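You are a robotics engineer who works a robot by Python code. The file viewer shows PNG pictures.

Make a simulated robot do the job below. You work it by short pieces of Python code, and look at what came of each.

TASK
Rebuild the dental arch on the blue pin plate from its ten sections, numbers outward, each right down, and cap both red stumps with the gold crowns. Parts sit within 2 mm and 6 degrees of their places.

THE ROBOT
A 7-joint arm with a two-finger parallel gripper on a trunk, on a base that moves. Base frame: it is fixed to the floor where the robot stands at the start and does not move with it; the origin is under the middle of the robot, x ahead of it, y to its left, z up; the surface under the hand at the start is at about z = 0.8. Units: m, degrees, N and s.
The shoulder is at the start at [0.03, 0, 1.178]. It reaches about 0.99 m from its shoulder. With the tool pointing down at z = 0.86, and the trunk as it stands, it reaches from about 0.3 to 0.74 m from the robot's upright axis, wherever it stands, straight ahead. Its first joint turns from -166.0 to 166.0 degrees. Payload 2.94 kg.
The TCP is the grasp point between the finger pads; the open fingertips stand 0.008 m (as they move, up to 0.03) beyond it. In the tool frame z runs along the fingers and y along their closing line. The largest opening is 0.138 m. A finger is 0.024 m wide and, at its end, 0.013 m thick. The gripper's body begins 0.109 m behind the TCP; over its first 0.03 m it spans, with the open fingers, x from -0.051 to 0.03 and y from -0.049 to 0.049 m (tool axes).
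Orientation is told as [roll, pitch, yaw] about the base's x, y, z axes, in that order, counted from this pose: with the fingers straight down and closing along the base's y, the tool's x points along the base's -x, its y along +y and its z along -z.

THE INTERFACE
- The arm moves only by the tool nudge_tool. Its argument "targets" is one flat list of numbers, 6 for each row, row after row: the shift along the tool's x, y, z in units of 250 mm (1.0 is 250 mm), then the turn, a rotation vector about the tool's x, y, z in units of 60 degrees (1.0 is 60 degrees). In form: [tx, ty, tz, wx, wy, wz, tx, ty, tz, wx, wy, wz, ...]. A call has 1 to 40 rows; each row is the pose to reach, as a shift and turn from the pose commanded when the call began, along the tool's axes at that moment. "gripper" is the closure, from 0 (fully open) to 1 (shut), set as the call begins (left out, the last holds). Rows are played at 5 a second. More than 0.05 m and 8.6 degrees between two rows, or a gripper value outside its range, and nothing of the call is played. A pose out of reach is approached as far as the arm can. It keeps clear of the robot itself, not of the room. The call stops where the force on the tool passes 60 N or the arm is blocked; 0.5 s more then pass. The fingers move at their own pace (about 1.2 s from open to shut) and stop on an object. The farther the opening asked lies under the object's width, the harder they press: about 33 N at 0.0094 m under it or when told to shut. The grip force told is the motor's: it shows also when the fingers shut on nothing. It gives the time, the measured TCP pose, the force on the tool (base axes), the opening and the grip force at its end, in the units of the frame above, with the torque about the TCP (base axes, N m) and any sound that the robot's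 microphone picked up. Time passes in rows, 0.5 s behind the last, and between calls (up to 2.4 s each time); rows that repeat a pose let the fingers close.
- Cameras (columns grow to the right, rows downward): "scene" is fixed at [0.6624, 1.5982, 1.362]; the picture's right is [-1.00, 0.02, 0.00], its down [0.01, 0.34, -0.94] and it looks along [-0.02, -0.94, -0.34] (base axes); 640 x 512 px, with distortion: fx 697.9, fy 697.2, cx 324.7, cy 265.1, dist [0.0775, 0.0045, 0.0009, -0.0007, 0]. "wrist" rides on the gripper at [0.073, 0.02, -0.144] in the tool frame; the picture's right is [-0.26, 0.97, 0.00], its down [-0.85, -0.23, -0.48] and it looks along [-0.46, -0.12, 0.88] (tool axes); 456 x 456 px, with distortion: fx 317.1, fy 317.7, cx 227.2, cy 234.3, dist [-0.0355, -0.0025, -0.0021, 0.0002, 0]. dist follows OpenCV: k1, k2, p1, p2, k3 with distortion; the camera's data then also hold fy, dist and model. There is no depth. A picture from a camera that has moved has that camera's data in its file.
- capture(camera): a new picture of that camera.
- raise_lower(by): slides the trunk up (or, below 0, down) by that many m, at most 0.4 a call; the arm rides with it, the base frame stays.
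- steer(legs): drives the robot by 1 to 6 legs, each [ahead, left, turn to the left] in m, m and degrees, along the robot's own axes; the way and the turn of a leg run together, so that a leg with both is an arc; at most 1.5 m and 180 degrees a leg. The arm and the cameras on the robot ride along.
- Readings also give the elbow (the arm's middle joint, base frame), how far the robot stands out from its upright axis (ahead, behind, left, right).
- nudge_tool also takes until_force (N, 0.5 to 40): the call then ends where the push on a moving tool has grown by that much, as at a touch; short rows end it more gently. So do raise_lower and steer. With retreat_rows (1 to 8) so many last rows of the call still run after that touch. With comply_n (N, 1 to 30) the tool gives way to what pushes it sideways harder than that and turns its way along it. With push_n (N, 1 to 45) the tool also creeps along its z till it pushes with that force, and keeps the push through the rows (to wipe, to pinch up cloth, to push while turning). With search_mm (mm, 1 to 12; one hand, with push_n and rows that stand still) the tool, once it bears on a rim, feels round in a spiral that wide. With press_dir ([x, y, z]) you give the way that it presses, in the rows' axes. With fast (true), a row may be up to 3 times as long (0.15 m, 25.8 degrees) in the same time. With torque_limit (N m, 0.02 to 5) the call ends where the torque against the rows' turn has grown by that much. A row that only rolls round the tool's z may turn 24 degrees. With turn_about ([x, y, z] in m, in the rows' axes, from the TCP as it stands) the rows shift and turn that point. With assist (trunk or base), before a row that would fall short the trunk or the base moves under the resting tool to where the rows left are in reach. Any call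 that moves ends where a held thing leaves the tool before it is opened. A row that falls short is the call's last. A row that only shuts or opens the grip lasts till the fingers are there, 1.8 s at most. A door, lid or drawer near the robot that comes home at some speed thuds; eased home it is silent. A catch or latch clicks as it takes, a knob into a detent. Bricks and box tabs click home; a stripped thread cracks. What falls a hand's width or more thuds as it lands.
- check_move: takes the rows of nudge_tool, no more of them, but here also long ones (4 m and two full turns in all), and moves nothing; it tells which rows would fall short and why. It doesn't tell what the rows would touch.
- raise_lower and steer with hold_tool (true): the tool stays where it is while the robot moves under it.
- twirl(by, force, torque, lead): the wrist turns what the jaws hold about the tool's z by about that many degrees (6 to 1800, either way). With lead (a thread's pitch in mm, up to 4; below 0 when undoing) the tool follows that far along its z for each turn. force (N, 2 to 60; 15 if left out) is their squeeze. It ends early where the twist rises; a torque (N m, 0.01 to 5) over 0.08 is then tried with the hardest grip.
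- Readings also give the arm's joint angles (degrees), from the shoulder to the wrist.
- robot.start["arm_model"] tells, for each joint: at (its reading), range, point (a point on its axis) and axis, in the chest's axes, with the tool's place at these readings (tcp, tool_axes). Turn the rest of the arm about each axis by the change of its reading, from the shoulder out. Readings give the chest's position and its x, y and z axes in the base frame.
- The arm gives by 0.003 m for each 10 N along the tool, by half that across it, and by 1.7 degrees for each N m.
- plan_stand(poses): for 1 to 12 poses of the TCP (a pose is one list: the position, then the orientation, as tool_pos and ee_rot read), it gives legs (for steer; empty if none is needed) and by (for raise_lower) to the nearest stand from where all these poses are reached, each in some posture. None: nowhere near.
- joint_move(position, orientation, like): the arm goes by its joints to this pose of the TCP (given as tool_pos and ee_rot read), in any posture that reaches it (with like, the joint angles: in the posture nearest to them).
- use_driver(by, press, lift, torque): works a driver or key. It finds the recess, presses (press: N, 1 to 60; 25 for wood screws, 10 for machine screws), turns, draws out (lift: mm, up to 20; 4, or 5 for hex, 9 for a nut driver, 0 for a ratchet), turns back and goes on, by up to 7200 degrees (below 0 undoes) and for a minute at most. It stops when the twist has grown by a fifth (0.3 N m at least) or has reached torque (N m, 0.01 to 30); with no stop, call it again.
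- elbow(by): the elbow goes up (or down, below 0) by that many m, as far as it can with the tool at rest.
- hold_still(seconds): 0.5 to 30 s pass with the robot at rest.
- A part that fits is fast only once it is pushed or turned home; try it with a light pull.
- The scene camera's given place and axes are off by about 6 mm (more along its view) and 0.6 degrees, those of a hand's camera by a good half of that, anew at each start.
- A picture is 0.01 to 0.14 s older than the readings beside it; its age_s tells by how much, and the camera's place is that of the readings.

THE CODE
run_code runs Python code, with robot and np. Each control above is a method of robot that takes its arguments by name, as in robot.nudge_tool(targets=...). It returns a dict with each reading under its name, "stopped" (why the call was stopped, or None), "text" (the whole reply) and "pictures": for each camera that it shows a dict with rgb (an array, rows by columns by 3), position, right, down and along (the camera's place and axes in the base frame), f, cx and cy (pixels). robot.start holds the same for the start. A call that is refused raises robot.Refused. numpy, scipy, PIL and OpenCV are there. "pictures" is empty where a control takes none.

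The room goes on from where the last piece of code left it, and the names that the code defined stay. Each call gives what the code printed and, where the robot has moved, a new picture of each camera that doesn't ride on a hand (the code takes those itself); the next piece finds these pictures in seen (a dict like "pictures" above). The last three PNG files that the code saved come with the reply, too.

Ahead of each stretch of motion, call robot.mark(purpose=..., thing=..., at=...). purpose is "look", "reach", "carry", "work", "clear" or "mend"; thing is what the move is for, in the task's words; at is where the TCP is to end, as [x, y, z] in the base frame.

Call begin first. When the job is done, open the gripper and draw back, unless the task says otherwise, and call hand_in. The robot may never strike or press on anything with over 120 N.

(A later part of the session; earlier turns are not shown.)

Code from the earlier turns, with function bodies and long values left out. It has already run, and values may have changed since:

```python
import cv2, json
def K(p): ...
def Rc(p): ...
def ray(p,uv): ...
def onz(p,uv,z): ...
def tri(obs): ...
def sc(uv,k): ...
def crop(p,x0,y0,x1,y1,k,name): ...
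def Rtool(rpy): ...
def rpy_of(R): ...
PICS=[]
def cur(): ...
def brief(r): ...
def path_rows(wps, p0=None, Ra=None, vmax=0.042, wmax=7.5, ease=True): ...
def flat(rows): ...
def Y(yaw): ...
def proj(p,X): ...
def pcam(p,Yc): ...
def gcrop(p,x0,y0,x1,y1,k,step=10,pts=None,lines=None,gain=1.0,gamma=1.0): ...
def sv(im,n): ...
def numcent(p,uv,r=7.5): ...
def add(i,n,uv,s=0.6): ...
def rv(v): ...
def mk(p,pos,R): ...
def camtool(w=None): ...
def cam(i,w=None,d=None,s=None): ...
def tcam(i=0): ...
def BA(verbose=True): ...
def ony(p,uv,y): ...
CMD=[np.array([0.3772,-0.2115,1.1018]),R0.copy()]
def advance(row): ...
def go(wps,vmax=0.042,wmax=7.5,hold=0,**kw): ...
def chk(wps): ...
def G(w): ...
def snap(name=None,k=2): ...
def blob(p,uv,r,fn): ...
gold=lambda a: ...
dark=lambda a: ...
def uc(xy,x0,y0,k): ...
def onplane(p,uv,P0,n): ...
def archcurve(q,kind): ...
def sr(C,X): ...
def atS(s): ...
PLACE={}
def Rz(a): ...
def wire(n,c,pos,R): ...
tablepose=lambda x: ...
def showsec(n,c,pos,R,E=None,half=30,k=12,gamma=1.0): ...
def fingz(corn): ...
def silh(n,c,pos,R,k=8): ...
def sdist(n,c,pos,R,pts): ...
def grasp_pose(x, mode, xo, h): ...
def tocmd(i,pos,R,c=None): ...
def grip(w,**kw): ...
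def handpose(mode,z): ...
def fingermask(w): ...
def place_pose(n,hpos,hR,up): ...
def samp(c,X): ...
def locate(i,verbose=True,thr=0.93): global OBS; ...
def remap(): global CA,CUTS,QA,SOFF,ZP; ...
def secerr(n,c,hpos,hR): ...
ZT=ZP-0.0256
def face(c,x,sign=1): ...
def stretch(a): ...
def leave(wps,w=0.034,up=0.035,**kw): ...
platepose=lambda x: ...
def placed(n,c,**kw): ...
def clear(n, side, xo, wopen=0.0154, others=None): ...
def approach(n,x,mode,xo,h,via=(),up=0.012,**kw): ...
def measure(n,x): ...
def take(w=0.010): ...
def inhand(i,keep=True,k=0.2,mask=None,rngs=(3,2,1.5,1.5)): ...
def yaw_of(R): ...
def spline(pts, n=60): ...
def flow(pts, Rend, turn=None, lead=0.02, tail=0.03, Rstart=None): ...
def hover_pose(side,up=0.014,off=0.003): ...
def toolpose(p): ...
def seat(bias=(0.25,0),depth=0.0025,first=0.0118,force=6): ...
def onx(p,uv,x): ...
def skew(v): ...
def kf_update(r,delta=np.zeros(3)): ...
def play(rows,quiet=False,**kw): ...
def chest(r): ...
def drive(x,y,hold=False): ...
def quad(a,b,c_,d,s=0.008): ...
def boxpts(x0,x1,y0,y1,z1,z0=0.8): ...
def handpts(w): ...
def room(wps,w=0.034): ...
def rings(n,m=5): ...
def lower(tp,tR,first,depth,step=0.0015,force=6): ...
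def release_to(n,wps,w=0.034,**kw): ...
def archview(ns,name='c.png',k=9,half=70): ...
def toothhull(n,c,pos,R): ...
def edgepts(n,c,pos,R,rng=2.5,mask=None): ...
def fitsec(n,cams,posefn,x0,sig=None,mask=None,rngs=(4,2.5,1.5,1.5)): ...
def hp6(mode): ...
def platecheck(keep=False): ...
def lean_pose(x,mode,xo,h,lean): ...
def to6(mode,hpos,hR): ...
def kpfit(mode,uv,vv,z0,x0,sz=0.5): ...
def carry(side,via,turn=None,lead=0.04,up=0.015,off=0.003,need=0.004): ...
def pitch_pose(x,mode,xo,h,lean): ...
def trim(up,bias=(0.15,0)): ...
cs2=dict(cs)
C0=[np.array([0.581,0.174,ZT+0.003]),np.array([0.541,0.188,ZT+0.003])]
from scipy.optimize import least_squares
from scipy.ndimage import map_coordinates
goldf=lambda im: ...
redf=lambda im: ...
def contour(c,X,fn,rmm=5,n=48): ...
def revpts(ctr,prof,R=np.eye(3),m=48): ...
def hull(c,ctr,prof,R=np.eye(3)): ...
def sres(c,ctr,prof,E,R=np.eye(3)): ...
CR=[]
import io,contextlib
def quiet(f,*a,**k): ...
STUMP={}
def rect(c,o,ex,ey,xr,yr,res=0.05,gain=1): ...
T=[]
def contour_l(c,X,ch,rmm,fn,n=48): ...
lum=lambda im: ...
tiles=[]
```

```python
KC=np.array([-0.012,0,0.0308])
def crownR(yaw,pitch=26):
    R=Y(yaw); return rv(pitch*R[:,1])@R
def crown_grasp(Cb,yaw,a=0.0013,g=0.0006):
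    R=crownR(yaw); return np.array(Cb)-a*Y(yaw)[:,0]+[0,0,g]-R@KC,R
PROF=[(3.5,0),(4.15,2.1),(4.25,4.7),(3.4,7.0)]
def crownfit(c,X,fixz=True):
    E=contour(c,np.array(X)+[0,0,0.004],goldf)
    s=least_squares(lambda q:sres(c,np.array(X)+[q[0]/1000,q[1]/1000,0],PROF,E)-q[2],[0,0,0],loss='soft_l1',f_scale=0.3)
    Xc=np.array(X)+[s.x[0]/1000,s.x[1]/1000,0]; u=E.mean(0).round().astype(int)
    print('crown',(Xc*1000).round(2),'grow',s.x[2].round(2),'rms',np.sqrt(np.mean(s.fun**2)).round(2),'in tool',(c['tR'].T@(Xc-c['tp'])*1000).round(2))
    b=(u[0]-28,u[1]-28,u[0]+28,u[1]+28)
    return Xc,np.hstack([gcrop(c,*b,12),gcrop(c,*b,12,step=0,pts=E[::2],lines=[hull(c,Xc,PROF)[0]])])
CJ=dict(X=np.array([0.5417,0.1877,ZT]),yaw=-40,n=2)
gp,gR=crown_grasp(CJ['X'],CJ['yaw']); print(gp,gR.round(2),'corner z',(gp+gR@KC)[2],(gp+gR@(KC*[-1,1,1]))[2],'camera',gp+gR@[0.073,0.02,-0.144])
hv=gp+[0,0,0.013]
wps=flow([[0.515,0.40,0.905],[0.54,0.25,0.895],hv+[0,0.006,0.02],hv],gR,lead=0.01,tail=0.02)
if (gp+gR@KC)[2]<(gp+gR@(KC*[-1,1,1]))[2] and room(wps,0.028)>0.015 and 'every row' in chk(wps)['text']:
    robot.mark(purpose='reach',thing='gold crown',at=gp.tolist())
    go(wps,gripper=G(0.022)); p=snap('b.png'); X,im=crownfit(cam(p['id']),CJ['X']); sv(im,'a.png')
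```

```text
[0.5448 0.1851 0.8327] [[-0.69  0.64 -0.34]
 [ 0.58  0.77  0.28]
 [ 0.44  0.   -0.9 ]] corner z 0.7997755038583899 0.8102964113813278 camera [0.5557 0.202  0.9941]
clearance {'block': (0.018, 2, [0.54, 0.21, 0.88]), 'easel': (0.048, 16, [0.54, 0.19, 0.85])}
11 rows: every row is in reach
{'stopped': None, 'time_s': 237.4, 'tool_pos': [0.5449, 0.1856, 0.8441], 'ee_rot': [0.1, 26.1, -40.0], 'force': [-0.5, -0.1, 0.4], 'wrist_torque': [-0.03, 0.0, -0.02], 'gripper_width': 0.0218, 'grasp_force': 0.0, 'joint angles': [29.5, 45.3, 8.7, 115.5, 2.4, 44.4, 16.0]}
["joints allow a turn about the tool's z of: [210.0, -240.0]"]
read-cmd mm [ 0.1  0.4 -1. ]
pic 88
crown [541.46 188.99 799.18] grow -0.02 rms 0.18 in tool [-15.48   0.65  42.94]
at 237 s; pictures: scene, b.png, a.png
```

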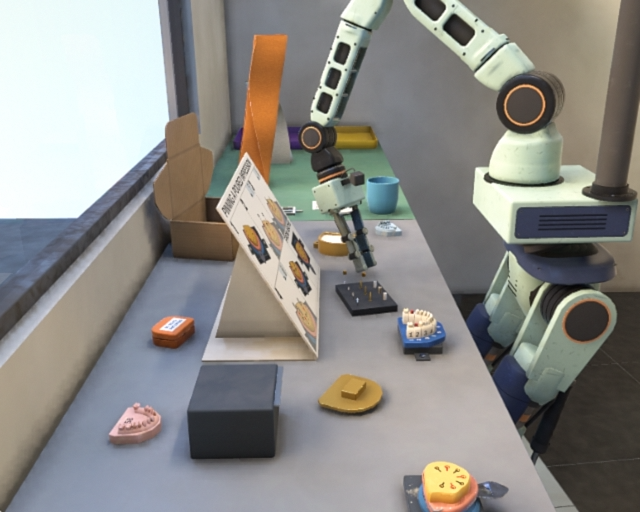

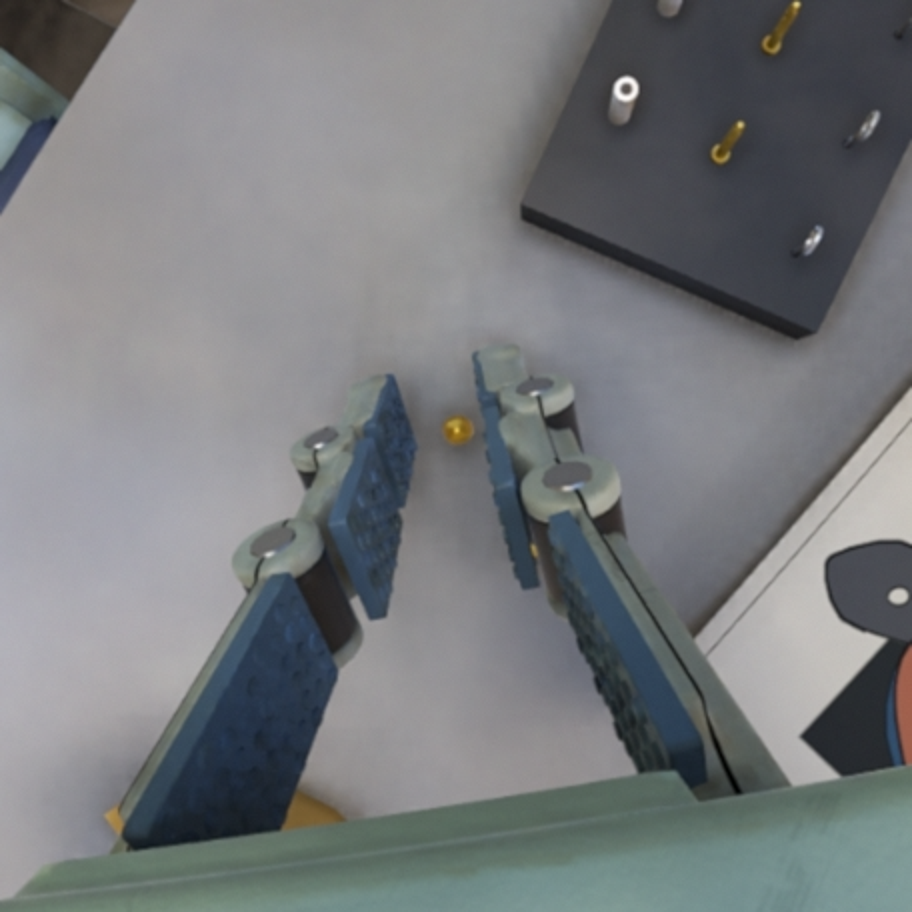

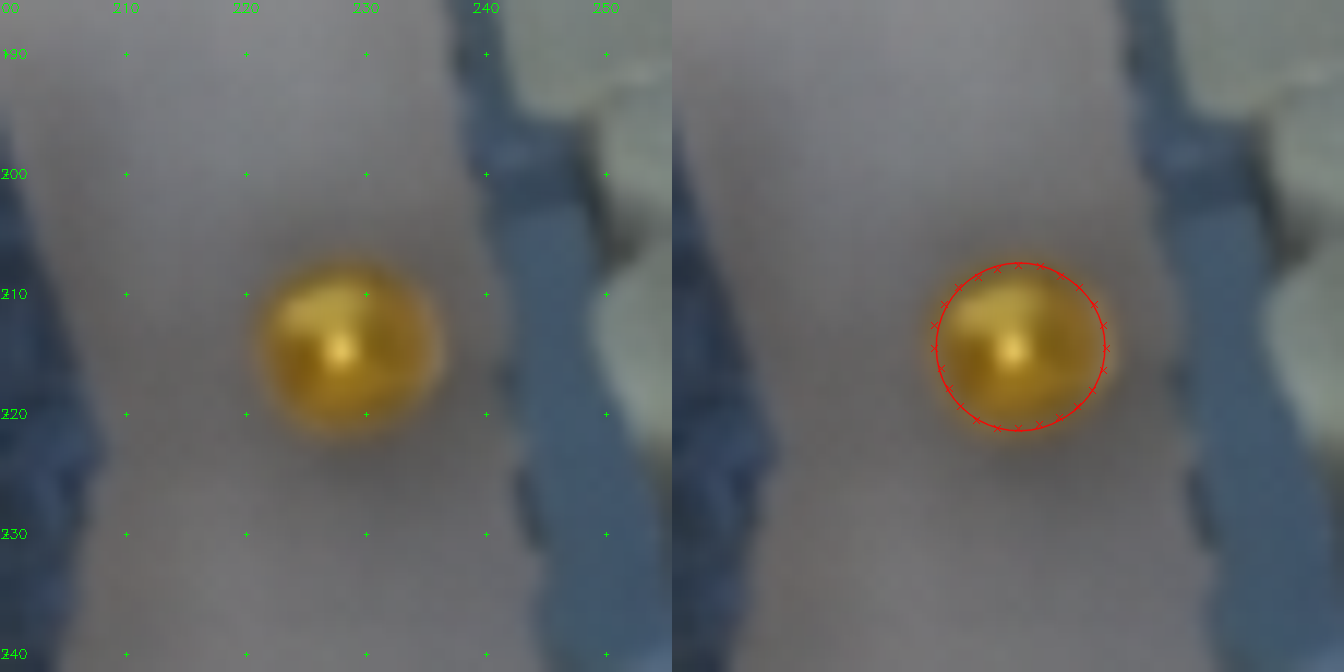

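```python
p=snap(); X,im=crownfit(cam(p['id']),CJ['X']); CJ['X']=X
gp,gR=crown_grasp(X,CJ['yaw'],a=0.0015,g=0.0003); tp,tR=tocmd(p['id'],gp,gR); print('want in tool',(gR.T@(X-gp)*1000).round(2))
r=go([(tp,tR)],vmax=0.003,until_force=2.5)
p=snap('b.png'); c=cam(p['id']); X,im=crownfit(c,X); sv(im,'a.png'); print('corner gap',((c['tp']+c['tR']@KC)[2]-ZT)*1000); CJ.update(X=X,pic=p['id'])
```

```text
pic 89
crown [541.47 188.99 799.18] grow -0.02 rms 0.16 in tool [-15.49   0.65  42.94]
want in tool [-10.78  -0.    31.73]
{'stopped': None, 'time_s': 238.8, 'tool_pos': [0.5441, 0.1867, 0.8331], 'ee_rot': [0.0, 26.1, -40.0], 'force': [-0.1, 0.1, 0.2], 'wrist_torque': [-0.01, 0.02, 0.02], 'gripper_width': 0.0218, 'grasp_force': 0.2, 'joint angles': [29.2, 46.9, 8.5, 115.2, 2.3, 43.0, 16.0]}
["joints allow a turn about the tool's z of: [210.0, -240.0]"]
read-cmd mm [-0.5  0.4 -0. ]
pic 90
crown [541.3  189.3  799.18] grow -0.2 rms 0.23 in tool [-10.83   0.21  32.12]
corner gap 0.6747645672915414
at 239 s; pictures: scene, b.png, a.png
```

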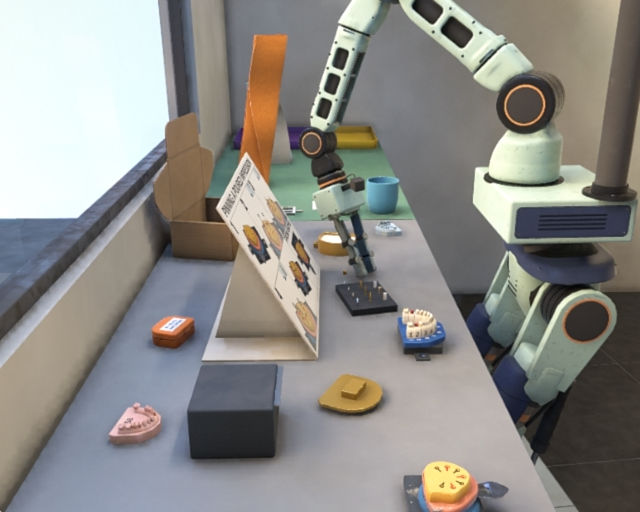

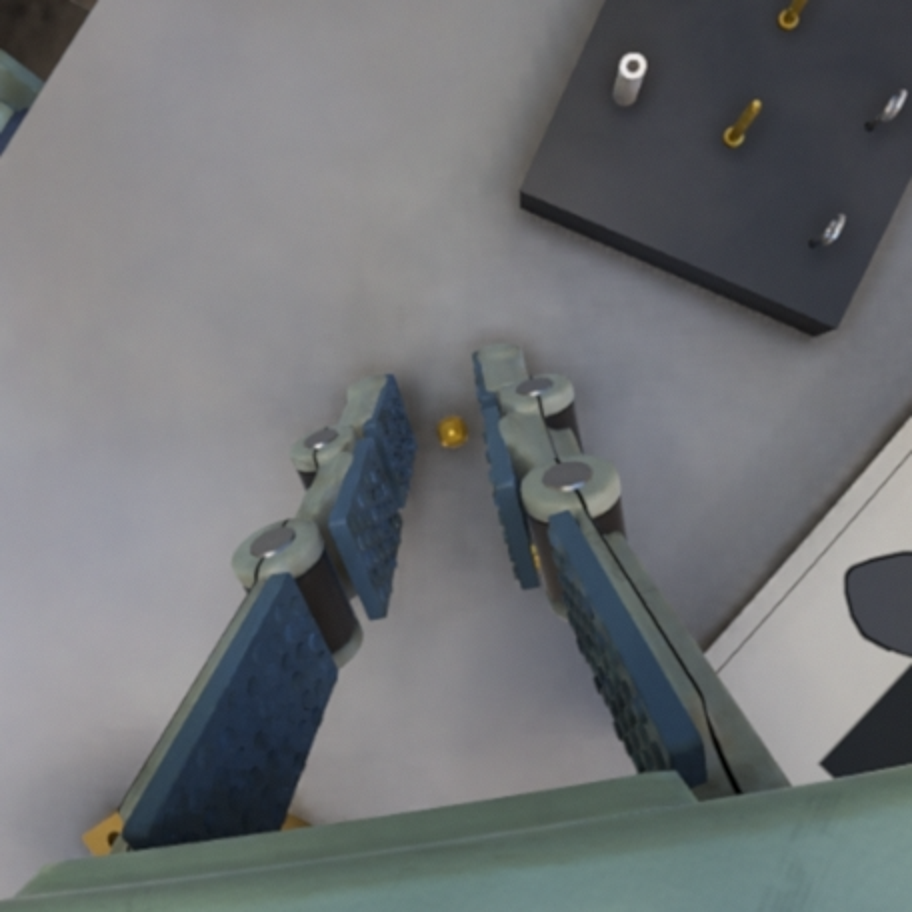

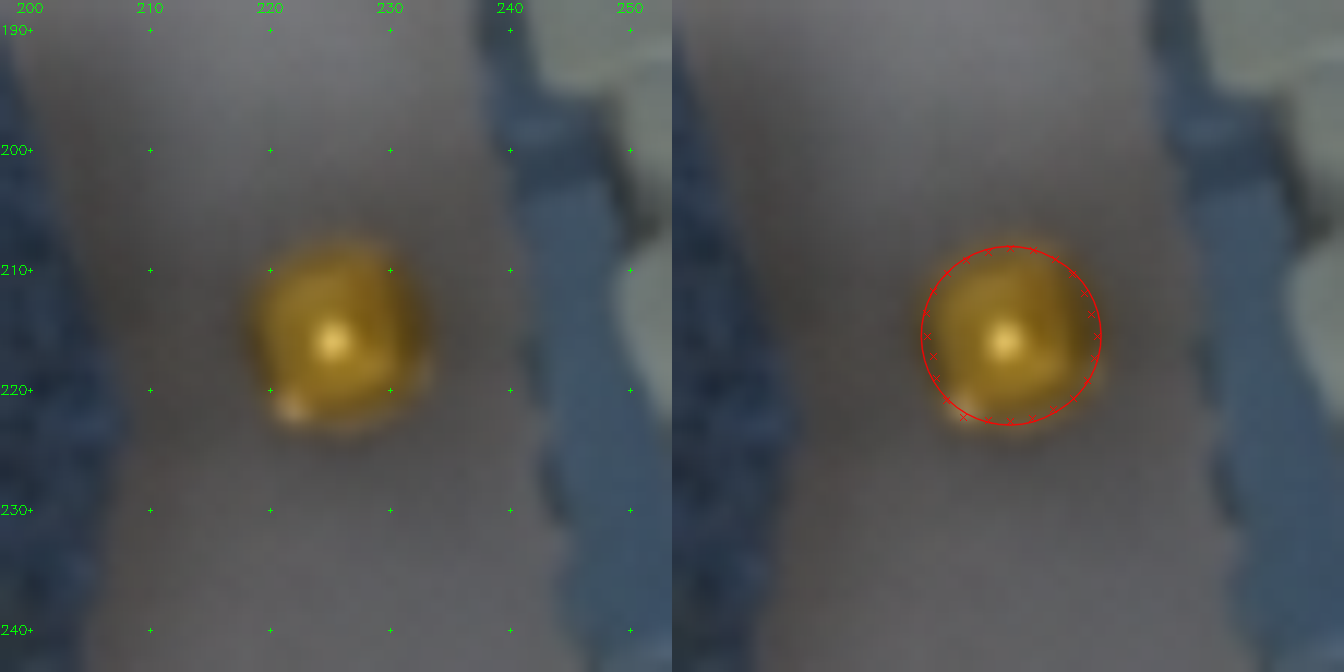

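```python
c=cam(CJ['pic']); CJ['h']=c['tR'].T@(CJ['X']-c['tp']); CJ['hR']=c['tR'].T.copy()
r=grip(0.0045)
p=snap('b.png'); T=tcam(p['id']); b=(197,188,253,244)
sv(np.hstack([gcrop(T,*b,12,gain=1.5),gcrop(T,*b,12,step=0,gain=1.5,lines=[hull(T,CJ['h'],PROF,CJ['hR'])[0]])]),'a.png')
```

```text
{'stopped': None, 'time_s': 239.6, 'tool_pos': [0.5449, 0.186, 0.8337], 'ee_rot': [0.0, 25.8, -39.8], 'force': [1.2, -0.8, 4.1], 'wrist_torque': [-0.01, 0.02, 0.02], 'gripper_width': 0.0058, 'grasp_force': 6.7, 'joint angles': [29.2, 46.8, 8.5, 115.2, 2.3, 43.1, 16.0]}
['mean force: [0.47, -0.36, 1.8]', "joints allow a turn about the tool's z of: [210.0, -240.0]"]
read-cmd mm [ 0.3 -0.3  0.6]
pic 91
at 240 s; pictures: scene, b.png, a.png
```

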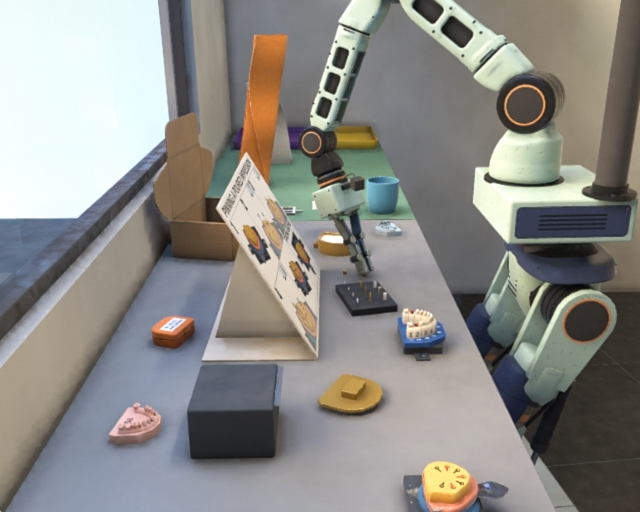

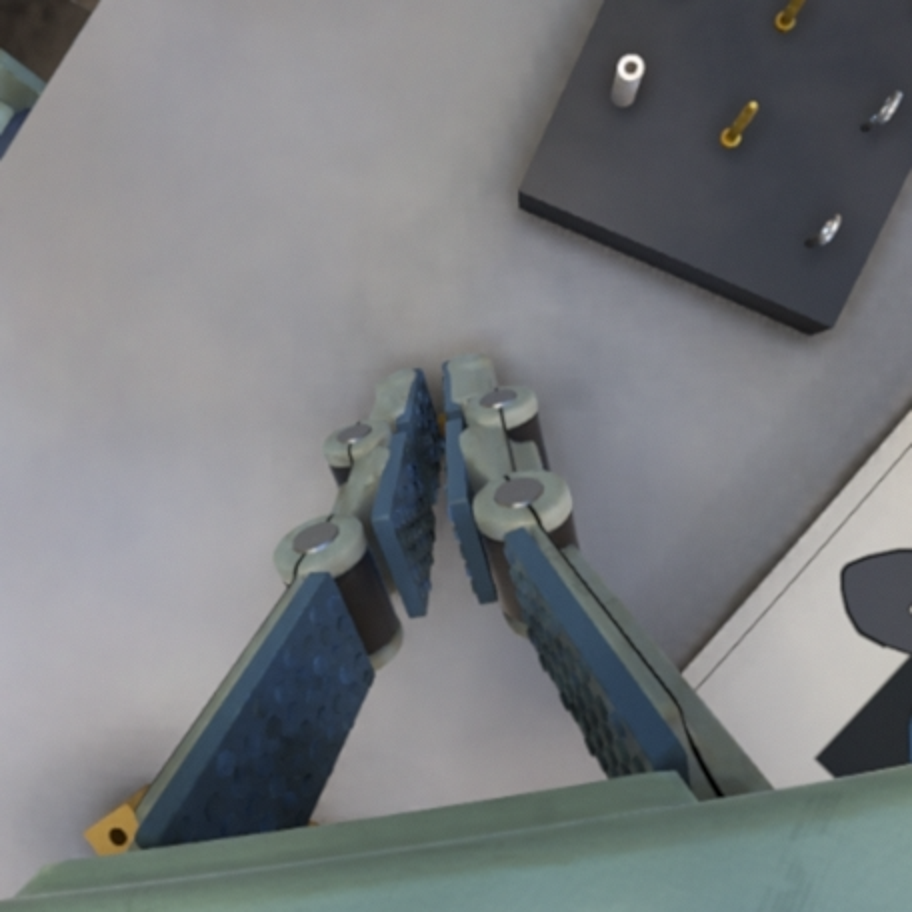

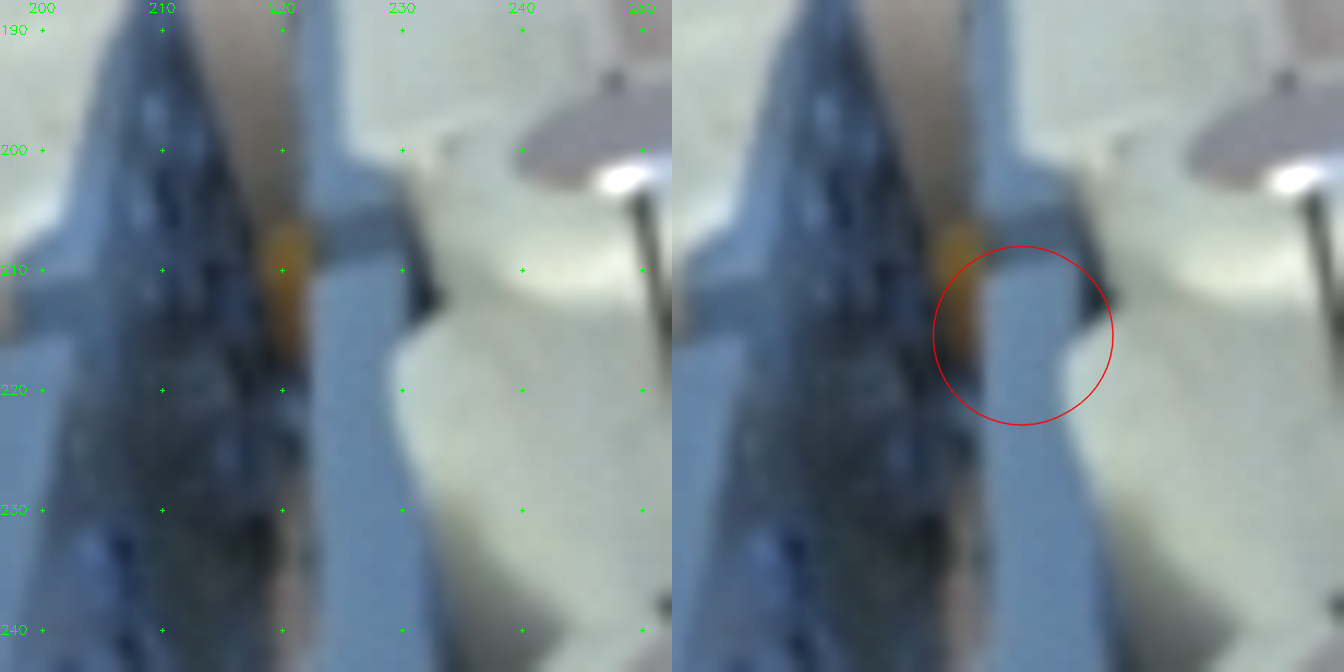

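```python
def avgsnap(n=6):
    p=snap(); ims=[p['rgb'].astype(float)]+[robot.capture(camera='wrist')['pictures']['wrist']['rgb'].astype(float) for _ in range(n-1)]
    p['rgb']=np.mean(ims,0).round().astype(np.uint8); return p
p=avgsnap(); r=robot.capture(camera='wrist'); print(r['text'][:700])
T=tcam(p['id']); T0=tcam(90); b=(180,165,260,245)
sv(np.hstack([gcrop(T0,*b,9,gamma=0.6),gcrop(T,*b,9,gamma=0.6,lines=[hull(T,CJ['h'],PROF,CJ['hR'])[0]])]),'a.png')
g0=cv2.cvtColor(PICS[90]['rgb'],cv2.COLOR_RGB2GRAY); g1=cv2.cvtColor(p['rgb'],cv2.COLOR_RGB2GRAY)
pts=np.array([[316,34],[368,66],[417,114],[446,54],[262,100],[412,163],[52,416],[400,320]],np.float32)
q,st,er=cv2.calcOpticalFlowPyrLK(g0,g1,pts,None,winSize=(17,17),maxLevel=1); print((q-pts).round(2))
sv(gcrop(T,208,198,236,226,28,gamma=0.55,step=5),'b.png')
ims=[robot.capture(camera='scene')['pictures']['scene']['rgb'].astype(np.float32) for _ in range(4)]
cs2['rgb']=np.mean(ims,0).astype(np.uint8); sv(gcrop(cs2,335,245,385,290,18,step=0),'c.png')
```

```text
pic 92
taken
[[-1.1   0.81]
 [-1.55  0.44]
 [-2.27 -0.06]
 [-3.01  1.8 ]
 [-0.3   0.23]
 [-2.19 -0.45]
 [ 1.37 -1.64]
 [-9.57 13.4 ]]
at 240 s; pictures: a.png, b.png, c.png
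```

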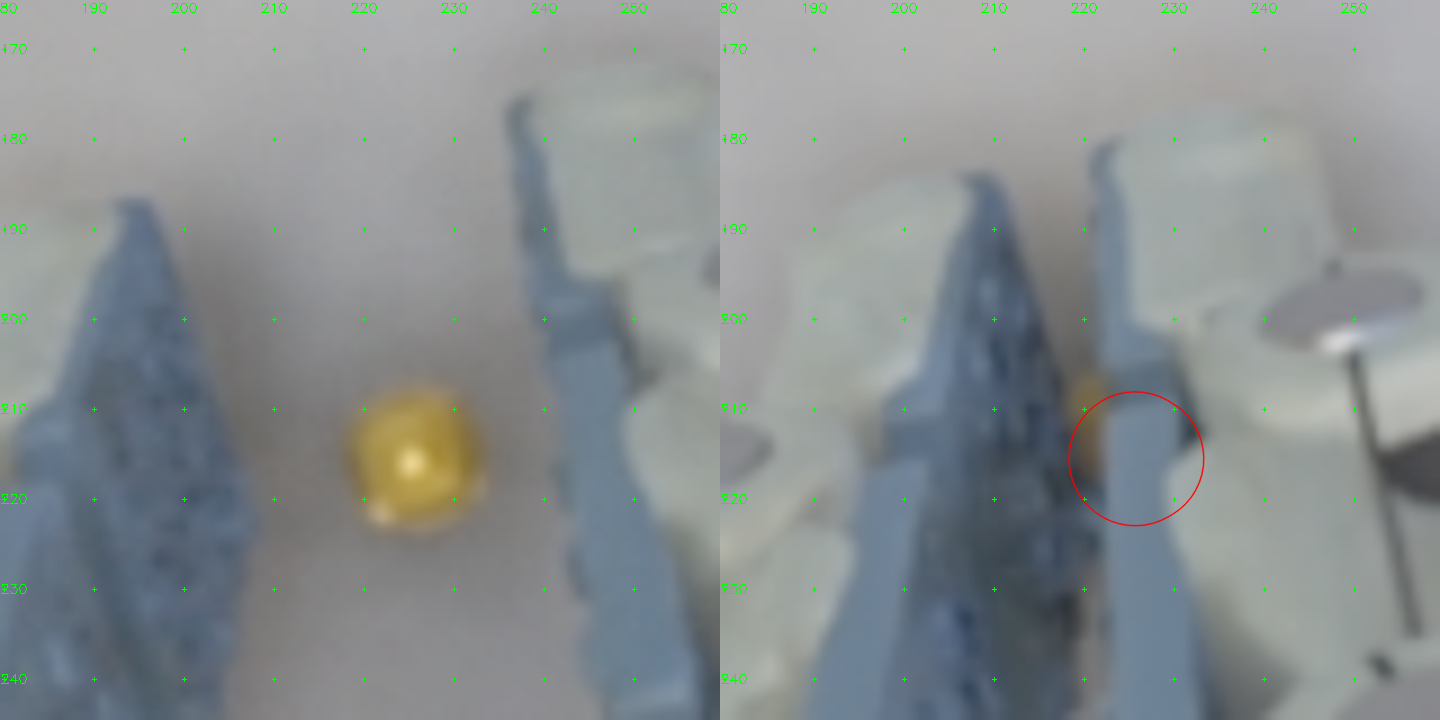

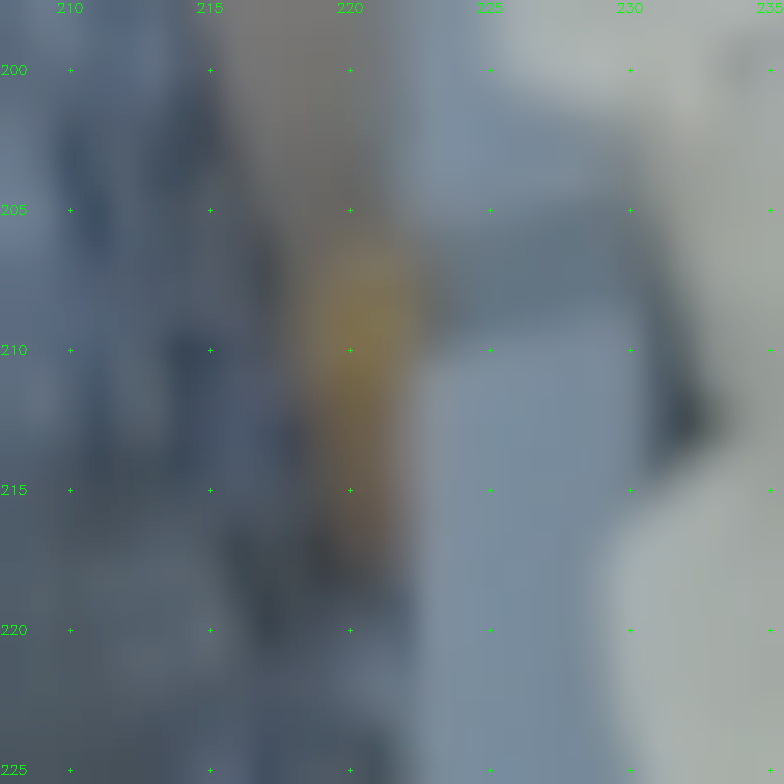

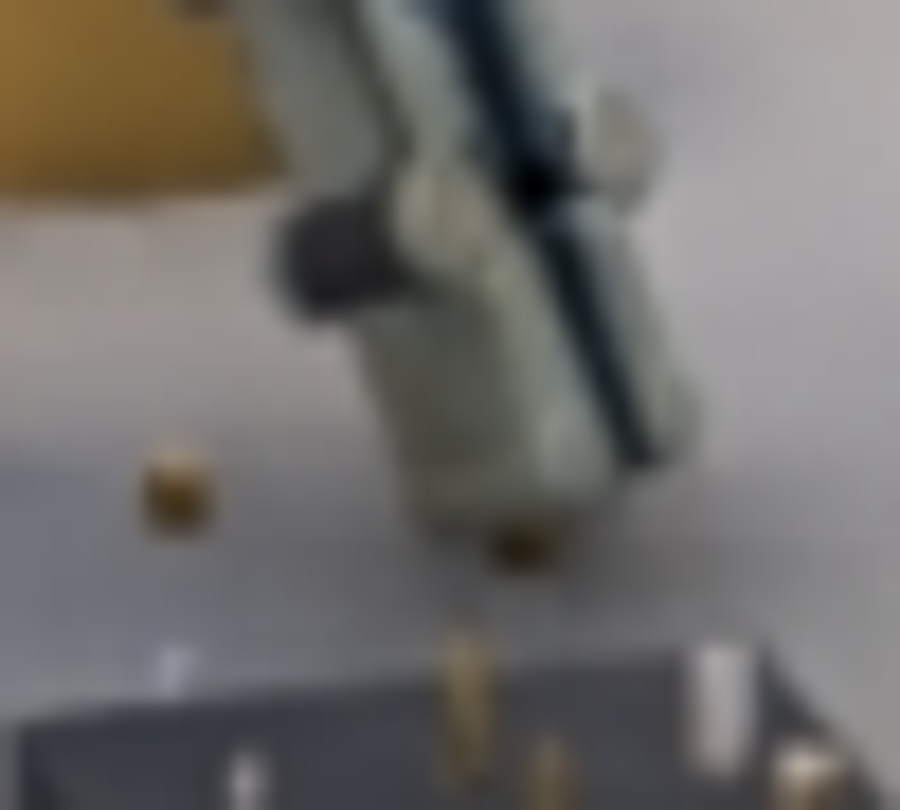

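```python
c=cam(92); w=0.0058
def fbox(c,w,tip):
    L=[]
    for y in (w/2,w/2+0.013,-w/2):
        L.append(np.array([[-0.012,y,0],[-0.012,y,tip],[0.012,y,tip],[0.012,y,0]])@c['tR'].T+c['tp'])
    return L
L=[proj(cs2,l) for l in fbox(c,w,0.0308)]+[hull(cs2,CJ['X'],PROF)[0],hull(cs2,np.array([0.5815,0.1755,ZT]),PROF)[0]]
sv(gcrop(cs2,338,250,382,285,28,step=0,lines=L,gamma=0.8),'c.png')
print(tcam(92)['position'])
print(PICS[92]['position'],cam(92)['position'])
```

```text
[ 0.0657  0.0215 -0.137 ]
[0.5557 0.202  0.9957] [0.5591 0.2021 0.9848]
at 240 s; pictures: c.png
```

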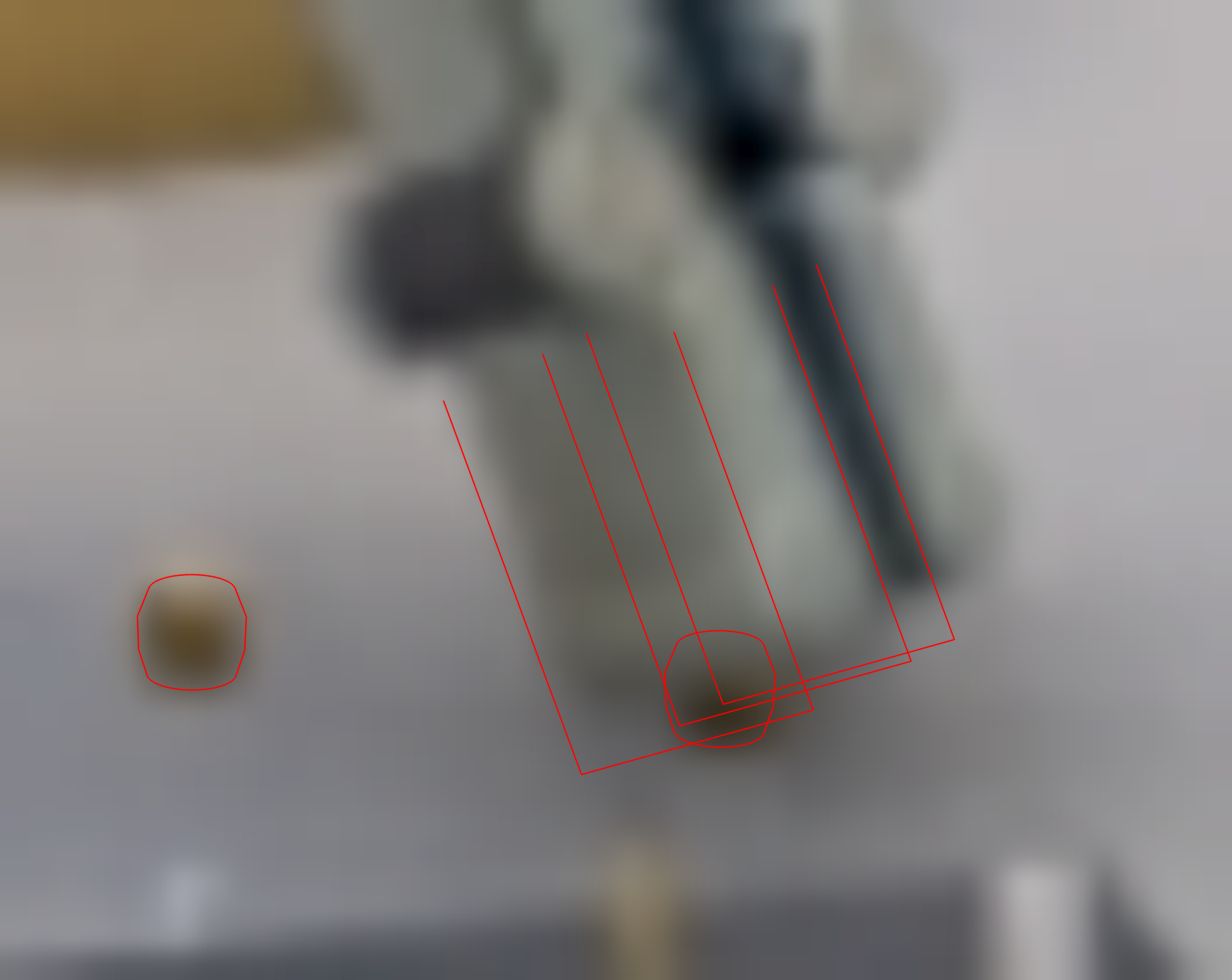

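```python
KC=np.array([-0.0096,0,0.0264])
gp,gR=crown_grasp(CJ['X'],CJ['yaw'],a=0.0018,g=0.0005); tp,tR=tocmd(90,gp,gR); print((tp-CMD[0])*1000)
robot.mark(purpose='mend',thing='gold crown',at=gp.tolist())
rows=[[0]*6]*2+path_rows([(tp,tR)],CMD[0],CMD[1],vmax=0.0015)
r=grip(0.020,quiet=True)
r=go([(tp,tR)],vmax=0.0015,until_force=2.5)
p=snap(); c=cam(p['id']); X,im=crownfit(c,CJ['X']); sv(im,'a.png'); print('corner gap',((c['tp']+c['tR']@KC)[2]-ZT)*1000); CJ.update(X=X,pic=p['id'])
def scenezoom(c,w,b,k,extra=[],name='c.png',n=4):
    cs2['rgb']=np.mean([robot.capture(camera='scene')['pictures']['scene']['rgb'].astype(np.float32) for _ in range(n)],0).astype(np.uint8)
    L=[proj(cs2,np.array([[KC[0],y,0],[KC[0],y,KC[2]],[0.013,y,KC[2]],[0.013,y,0]])@c['tR'].T+c['tp']) for y in (w/2,-w/2)]
    sv(np.hstack([gcrop(cs2,*b,k,step=0,gamma=0.8),gcrop(cs2,*b,k,step=0,lines=L+extra,gamma=0.8)]),name)
scenezoom(c,0.02,(348,252,384,286),20,[hull(cs2,X,PROF)[0]])
```

```text
[ 0.4573 -0.1135 -5.1833]
{'stopped': "stopped in row 4: the force on the tool changed by as much as was asked; the commanded pose now lies on the row's line, as far along as the tool got", 'time_s': 242.4, 'tool_pos': [0.5462, 0.1858, 0.831], 'ee_rot': [0.0, 26.0, -39.9], 'force': [-0.1, 0.2, 0.6], 'wrist_torque': [0.0, -0.03, 0.01], 'gripper_width': 0.0194, 'grasp_force': 0.0, 'joint angles': [29.1, 47.2, 8.5, 115.0, 2.4, 42.9, 16.0]}
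["joints allow a turn about the tool's z of: [210.0, -240.0]", "stopped in row 4: the force on the tool changed by as much as was asked; the commanded pose now lies on the row's line, as far along as the tool got"]
read-cmd mm [0. 0. 0.]
pic 93
crown [540.51 190.   799.18] grow -0.1 rms 0.16 in tool [-7.45 -0.42 31.41]
corner gap 3.566594391164468
at 242 s; pictures: scene, a.png, c.png
```

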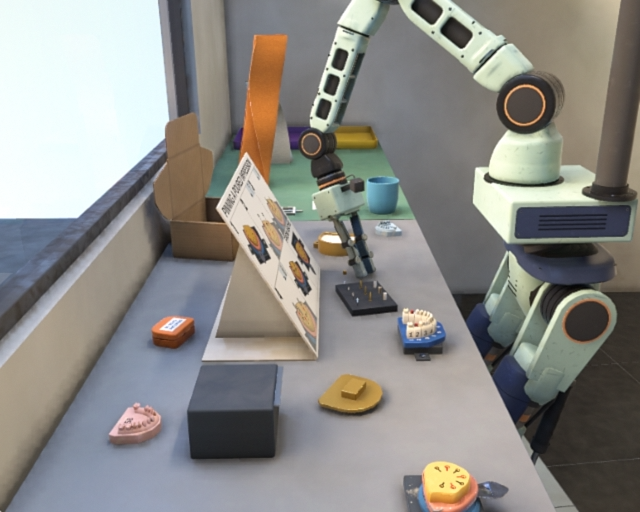

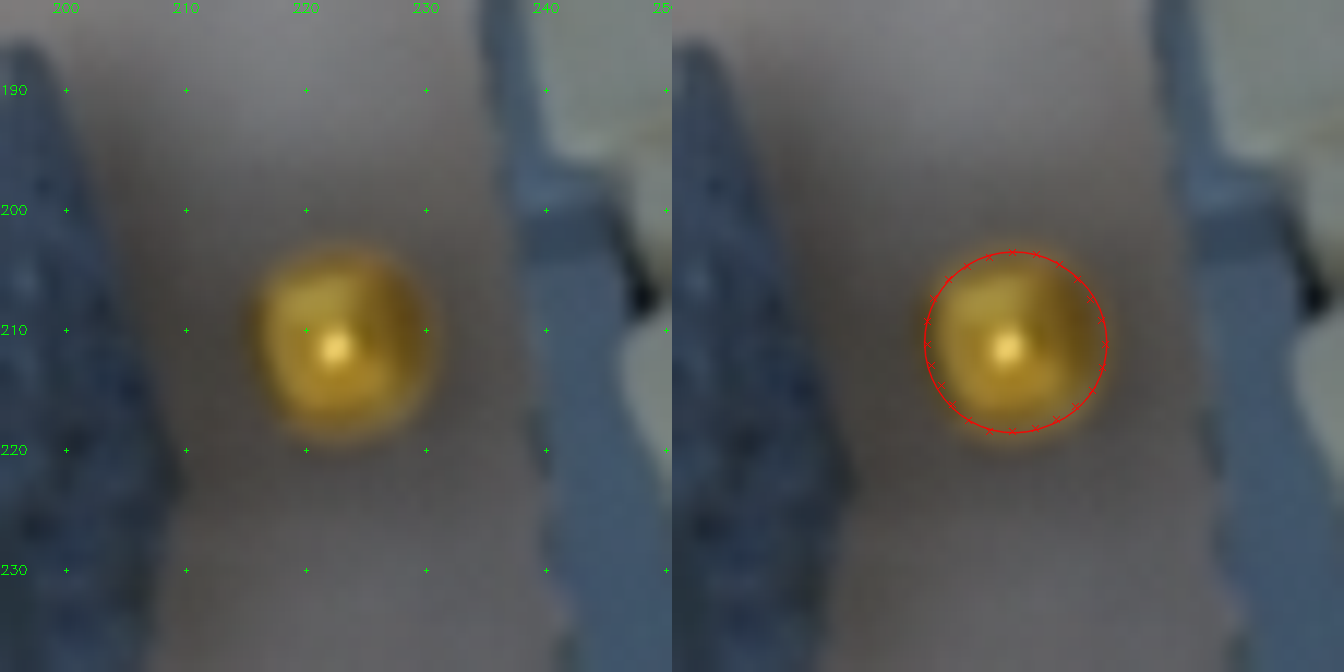

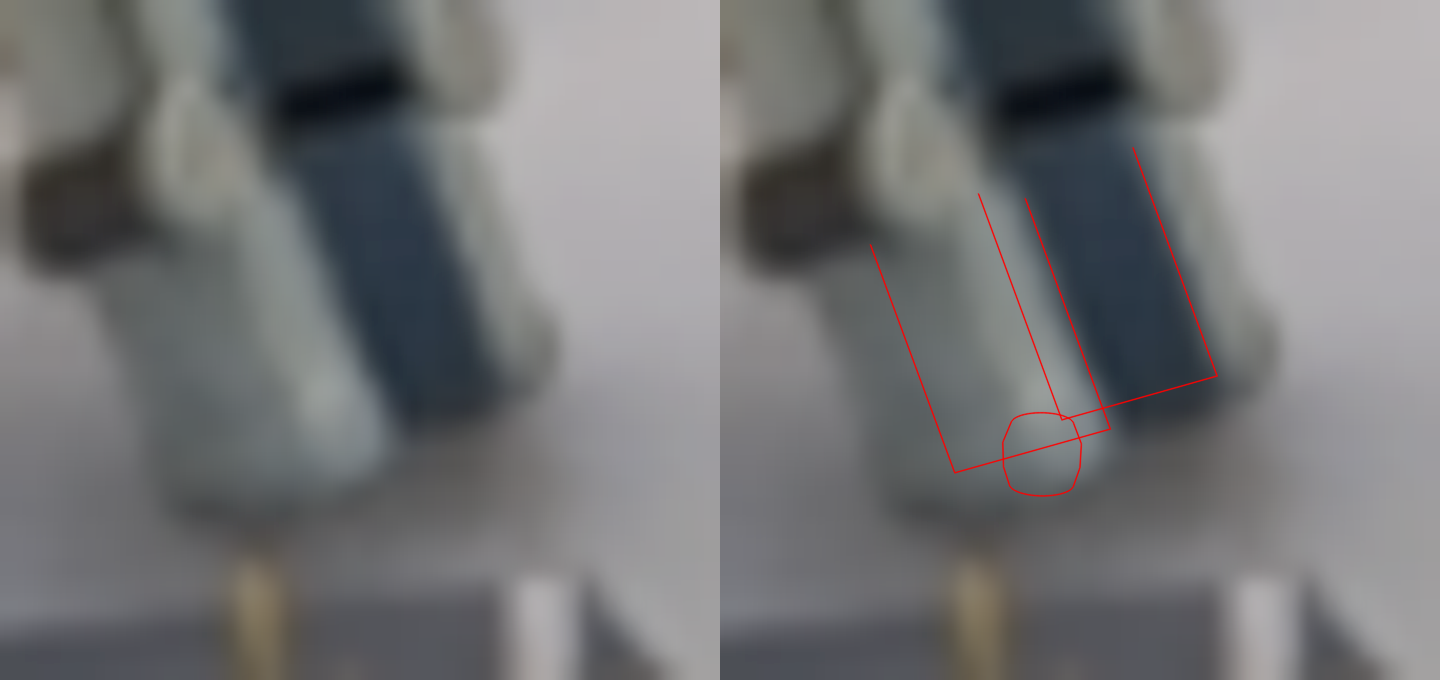

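```python
c=cam(93)
KC=np.array([-0.011,0,0.0297]); print('gap at touch',((c['tp']+c['tR']@KC)[2]-ZT)*1000)
d=0.0025*Y(CJ['yaw'])[:,0]+[0,0,-0.0003]
r=go([(CMD[0]+d,CMD[1].copy())],vmax=0.001,gripper=G(0.013))
p=snap(); T=tcam(p['id']); b=(190,172,260,242)
sv(np.hstack([gcrop(tcam(93),*b,10,gamma=0.7),gcrop(T,*b,10,gamma=0.7)]),'a.png')
```

```text
gap at touch -0.01323331024294383
{'stopped': None, 'time_s': 243.8, 'tool_pos': [0.5429, 0.1868, 0.8309], 'ee_rot': [0.0, 26.0, -39.9], 'force': [0.3, -0.4, 2.2], 'wrist_torque': [0.01, -0.01, -0.01], 'gripper_width': 0.0128, 'grasp_force': 0.1, 'joint angles': [29.0, 47.2, 8.5, 115.4, 2.4, 42.5, 16.0]}
["joints allow a turn about the tool's z of: [210.0, -240.0]"]
read-cmd mm [-1.4 -0.6  0.2]
pic 94
at 244 s; pictures: scene, a.png
```

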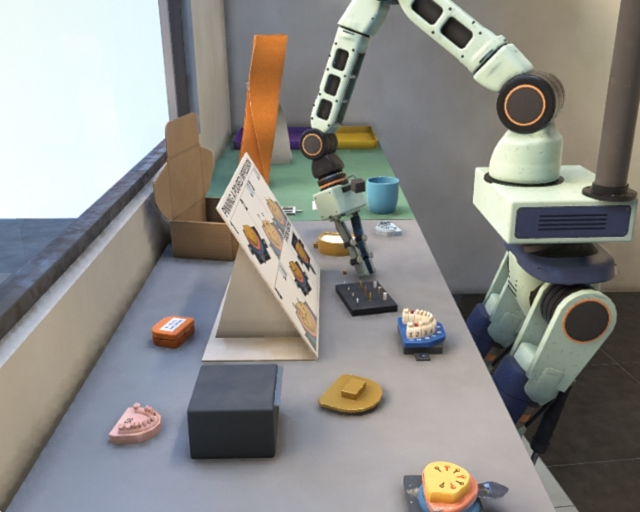

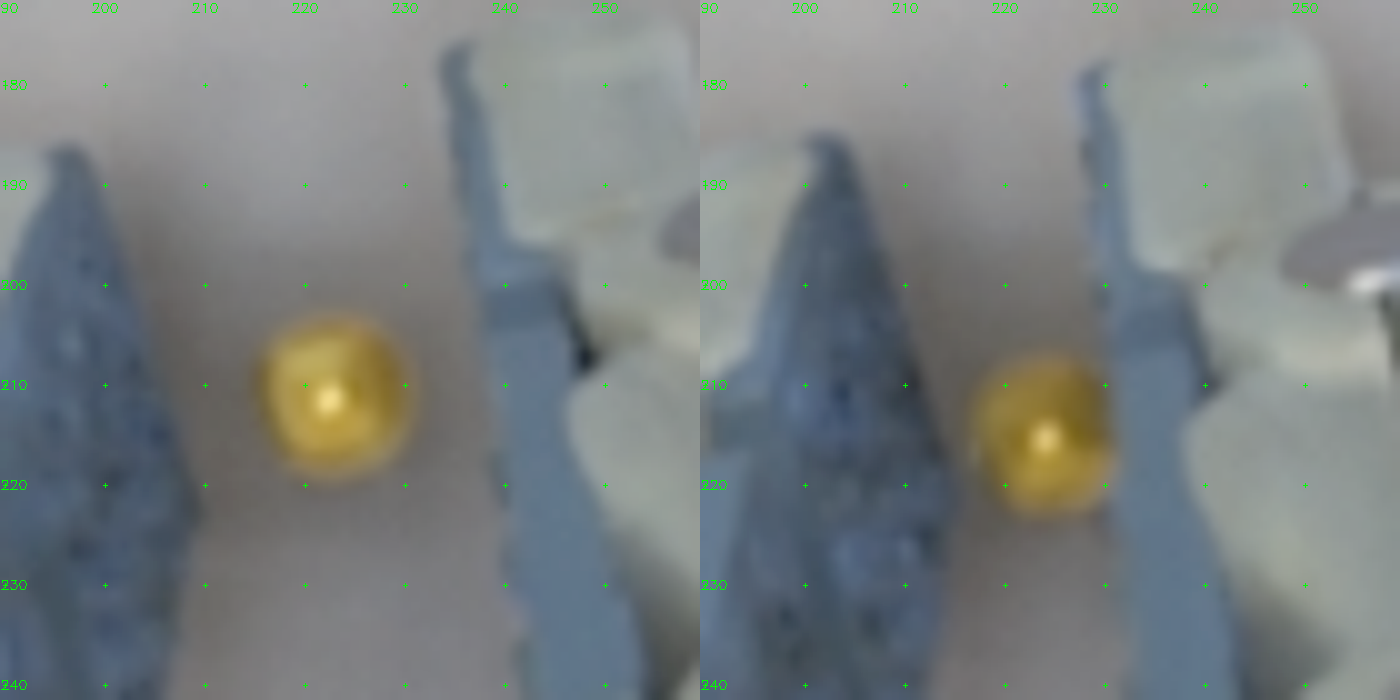

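```python
c=cam(93); h93=c['tR'].T@(CJ['X']-c['tp']); hR=c['tR'].T.copy()
lum1=lambda im:im[...,1]
u93=blob(PICS[93],[222.4,211.3],2.5,lum1); u94=blob(PICS[94],[224.2,215.4],2.5,lum1); print(u93,u94)
T=tcam(94); up=hR[:,2]
def onp(T,u,o,n):
    s=least_squares(lambda q:proj(T,o+hR@[q[0]/1000,q[1]/1000,0])[0]-u,[0,0]); return o+hR@[s.x[0]/1000,s.x[1]/1000,0]
h94=h93+onp(T,u94,h93+up*0.006,up)-onp(T,u93,h93+up*0.006,up); print(h93*1000,h94*1000); CJ.update(h=h94,hR=hR)
r=grip(0.0045)
p=avgsnap(); T=tcam(p['id']); b=(197,188,253,244)
sv(np.hstack([gcrop(T,*b,12,gamma=0.6),gcrop(T,*b,12,step=0,gamma=0.6,lines=[hull(T,CJ['h'],PROF,CJ['hR'])[0]])]),'a.png')
c=cam(p['id']); scenezoom(c,0.008,(348,252,384,286),20,[hull(cs2,CJ['X'],PROF)[0]])
```

```text
[222.3826 211.4811] [224.1022 215.6856]
[-7.4519 -0.4248 31.4139] [-9.7163 -0.0254 30.3106]
{'stopped': None, 'time_s': 244.3, 'tool_pos': [0.543, 0.1868, 0.831], 'ee_rot': [0.0, 26.0, -39.9], 'force': [-0.4, 0.9, 0.3], 'wrist_torque': [0.0, 0.01, -0.04], 'gripper_width': 0.0091, 'grasp_force': 15.9, 'joint angles': [29.0, 47.2, 8.5, 115.4, 2.4, 42.5, 16.0]}
['mean force: [-0.18, 0.18, 0.57]', "joints allow a turn about the tool's z of: [210.0, -240.0]"]
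read-cmd mm [-0.4 -0.2 -0.3]
pic 95
at 244 s; pictures: scene, a.png, c.png
```

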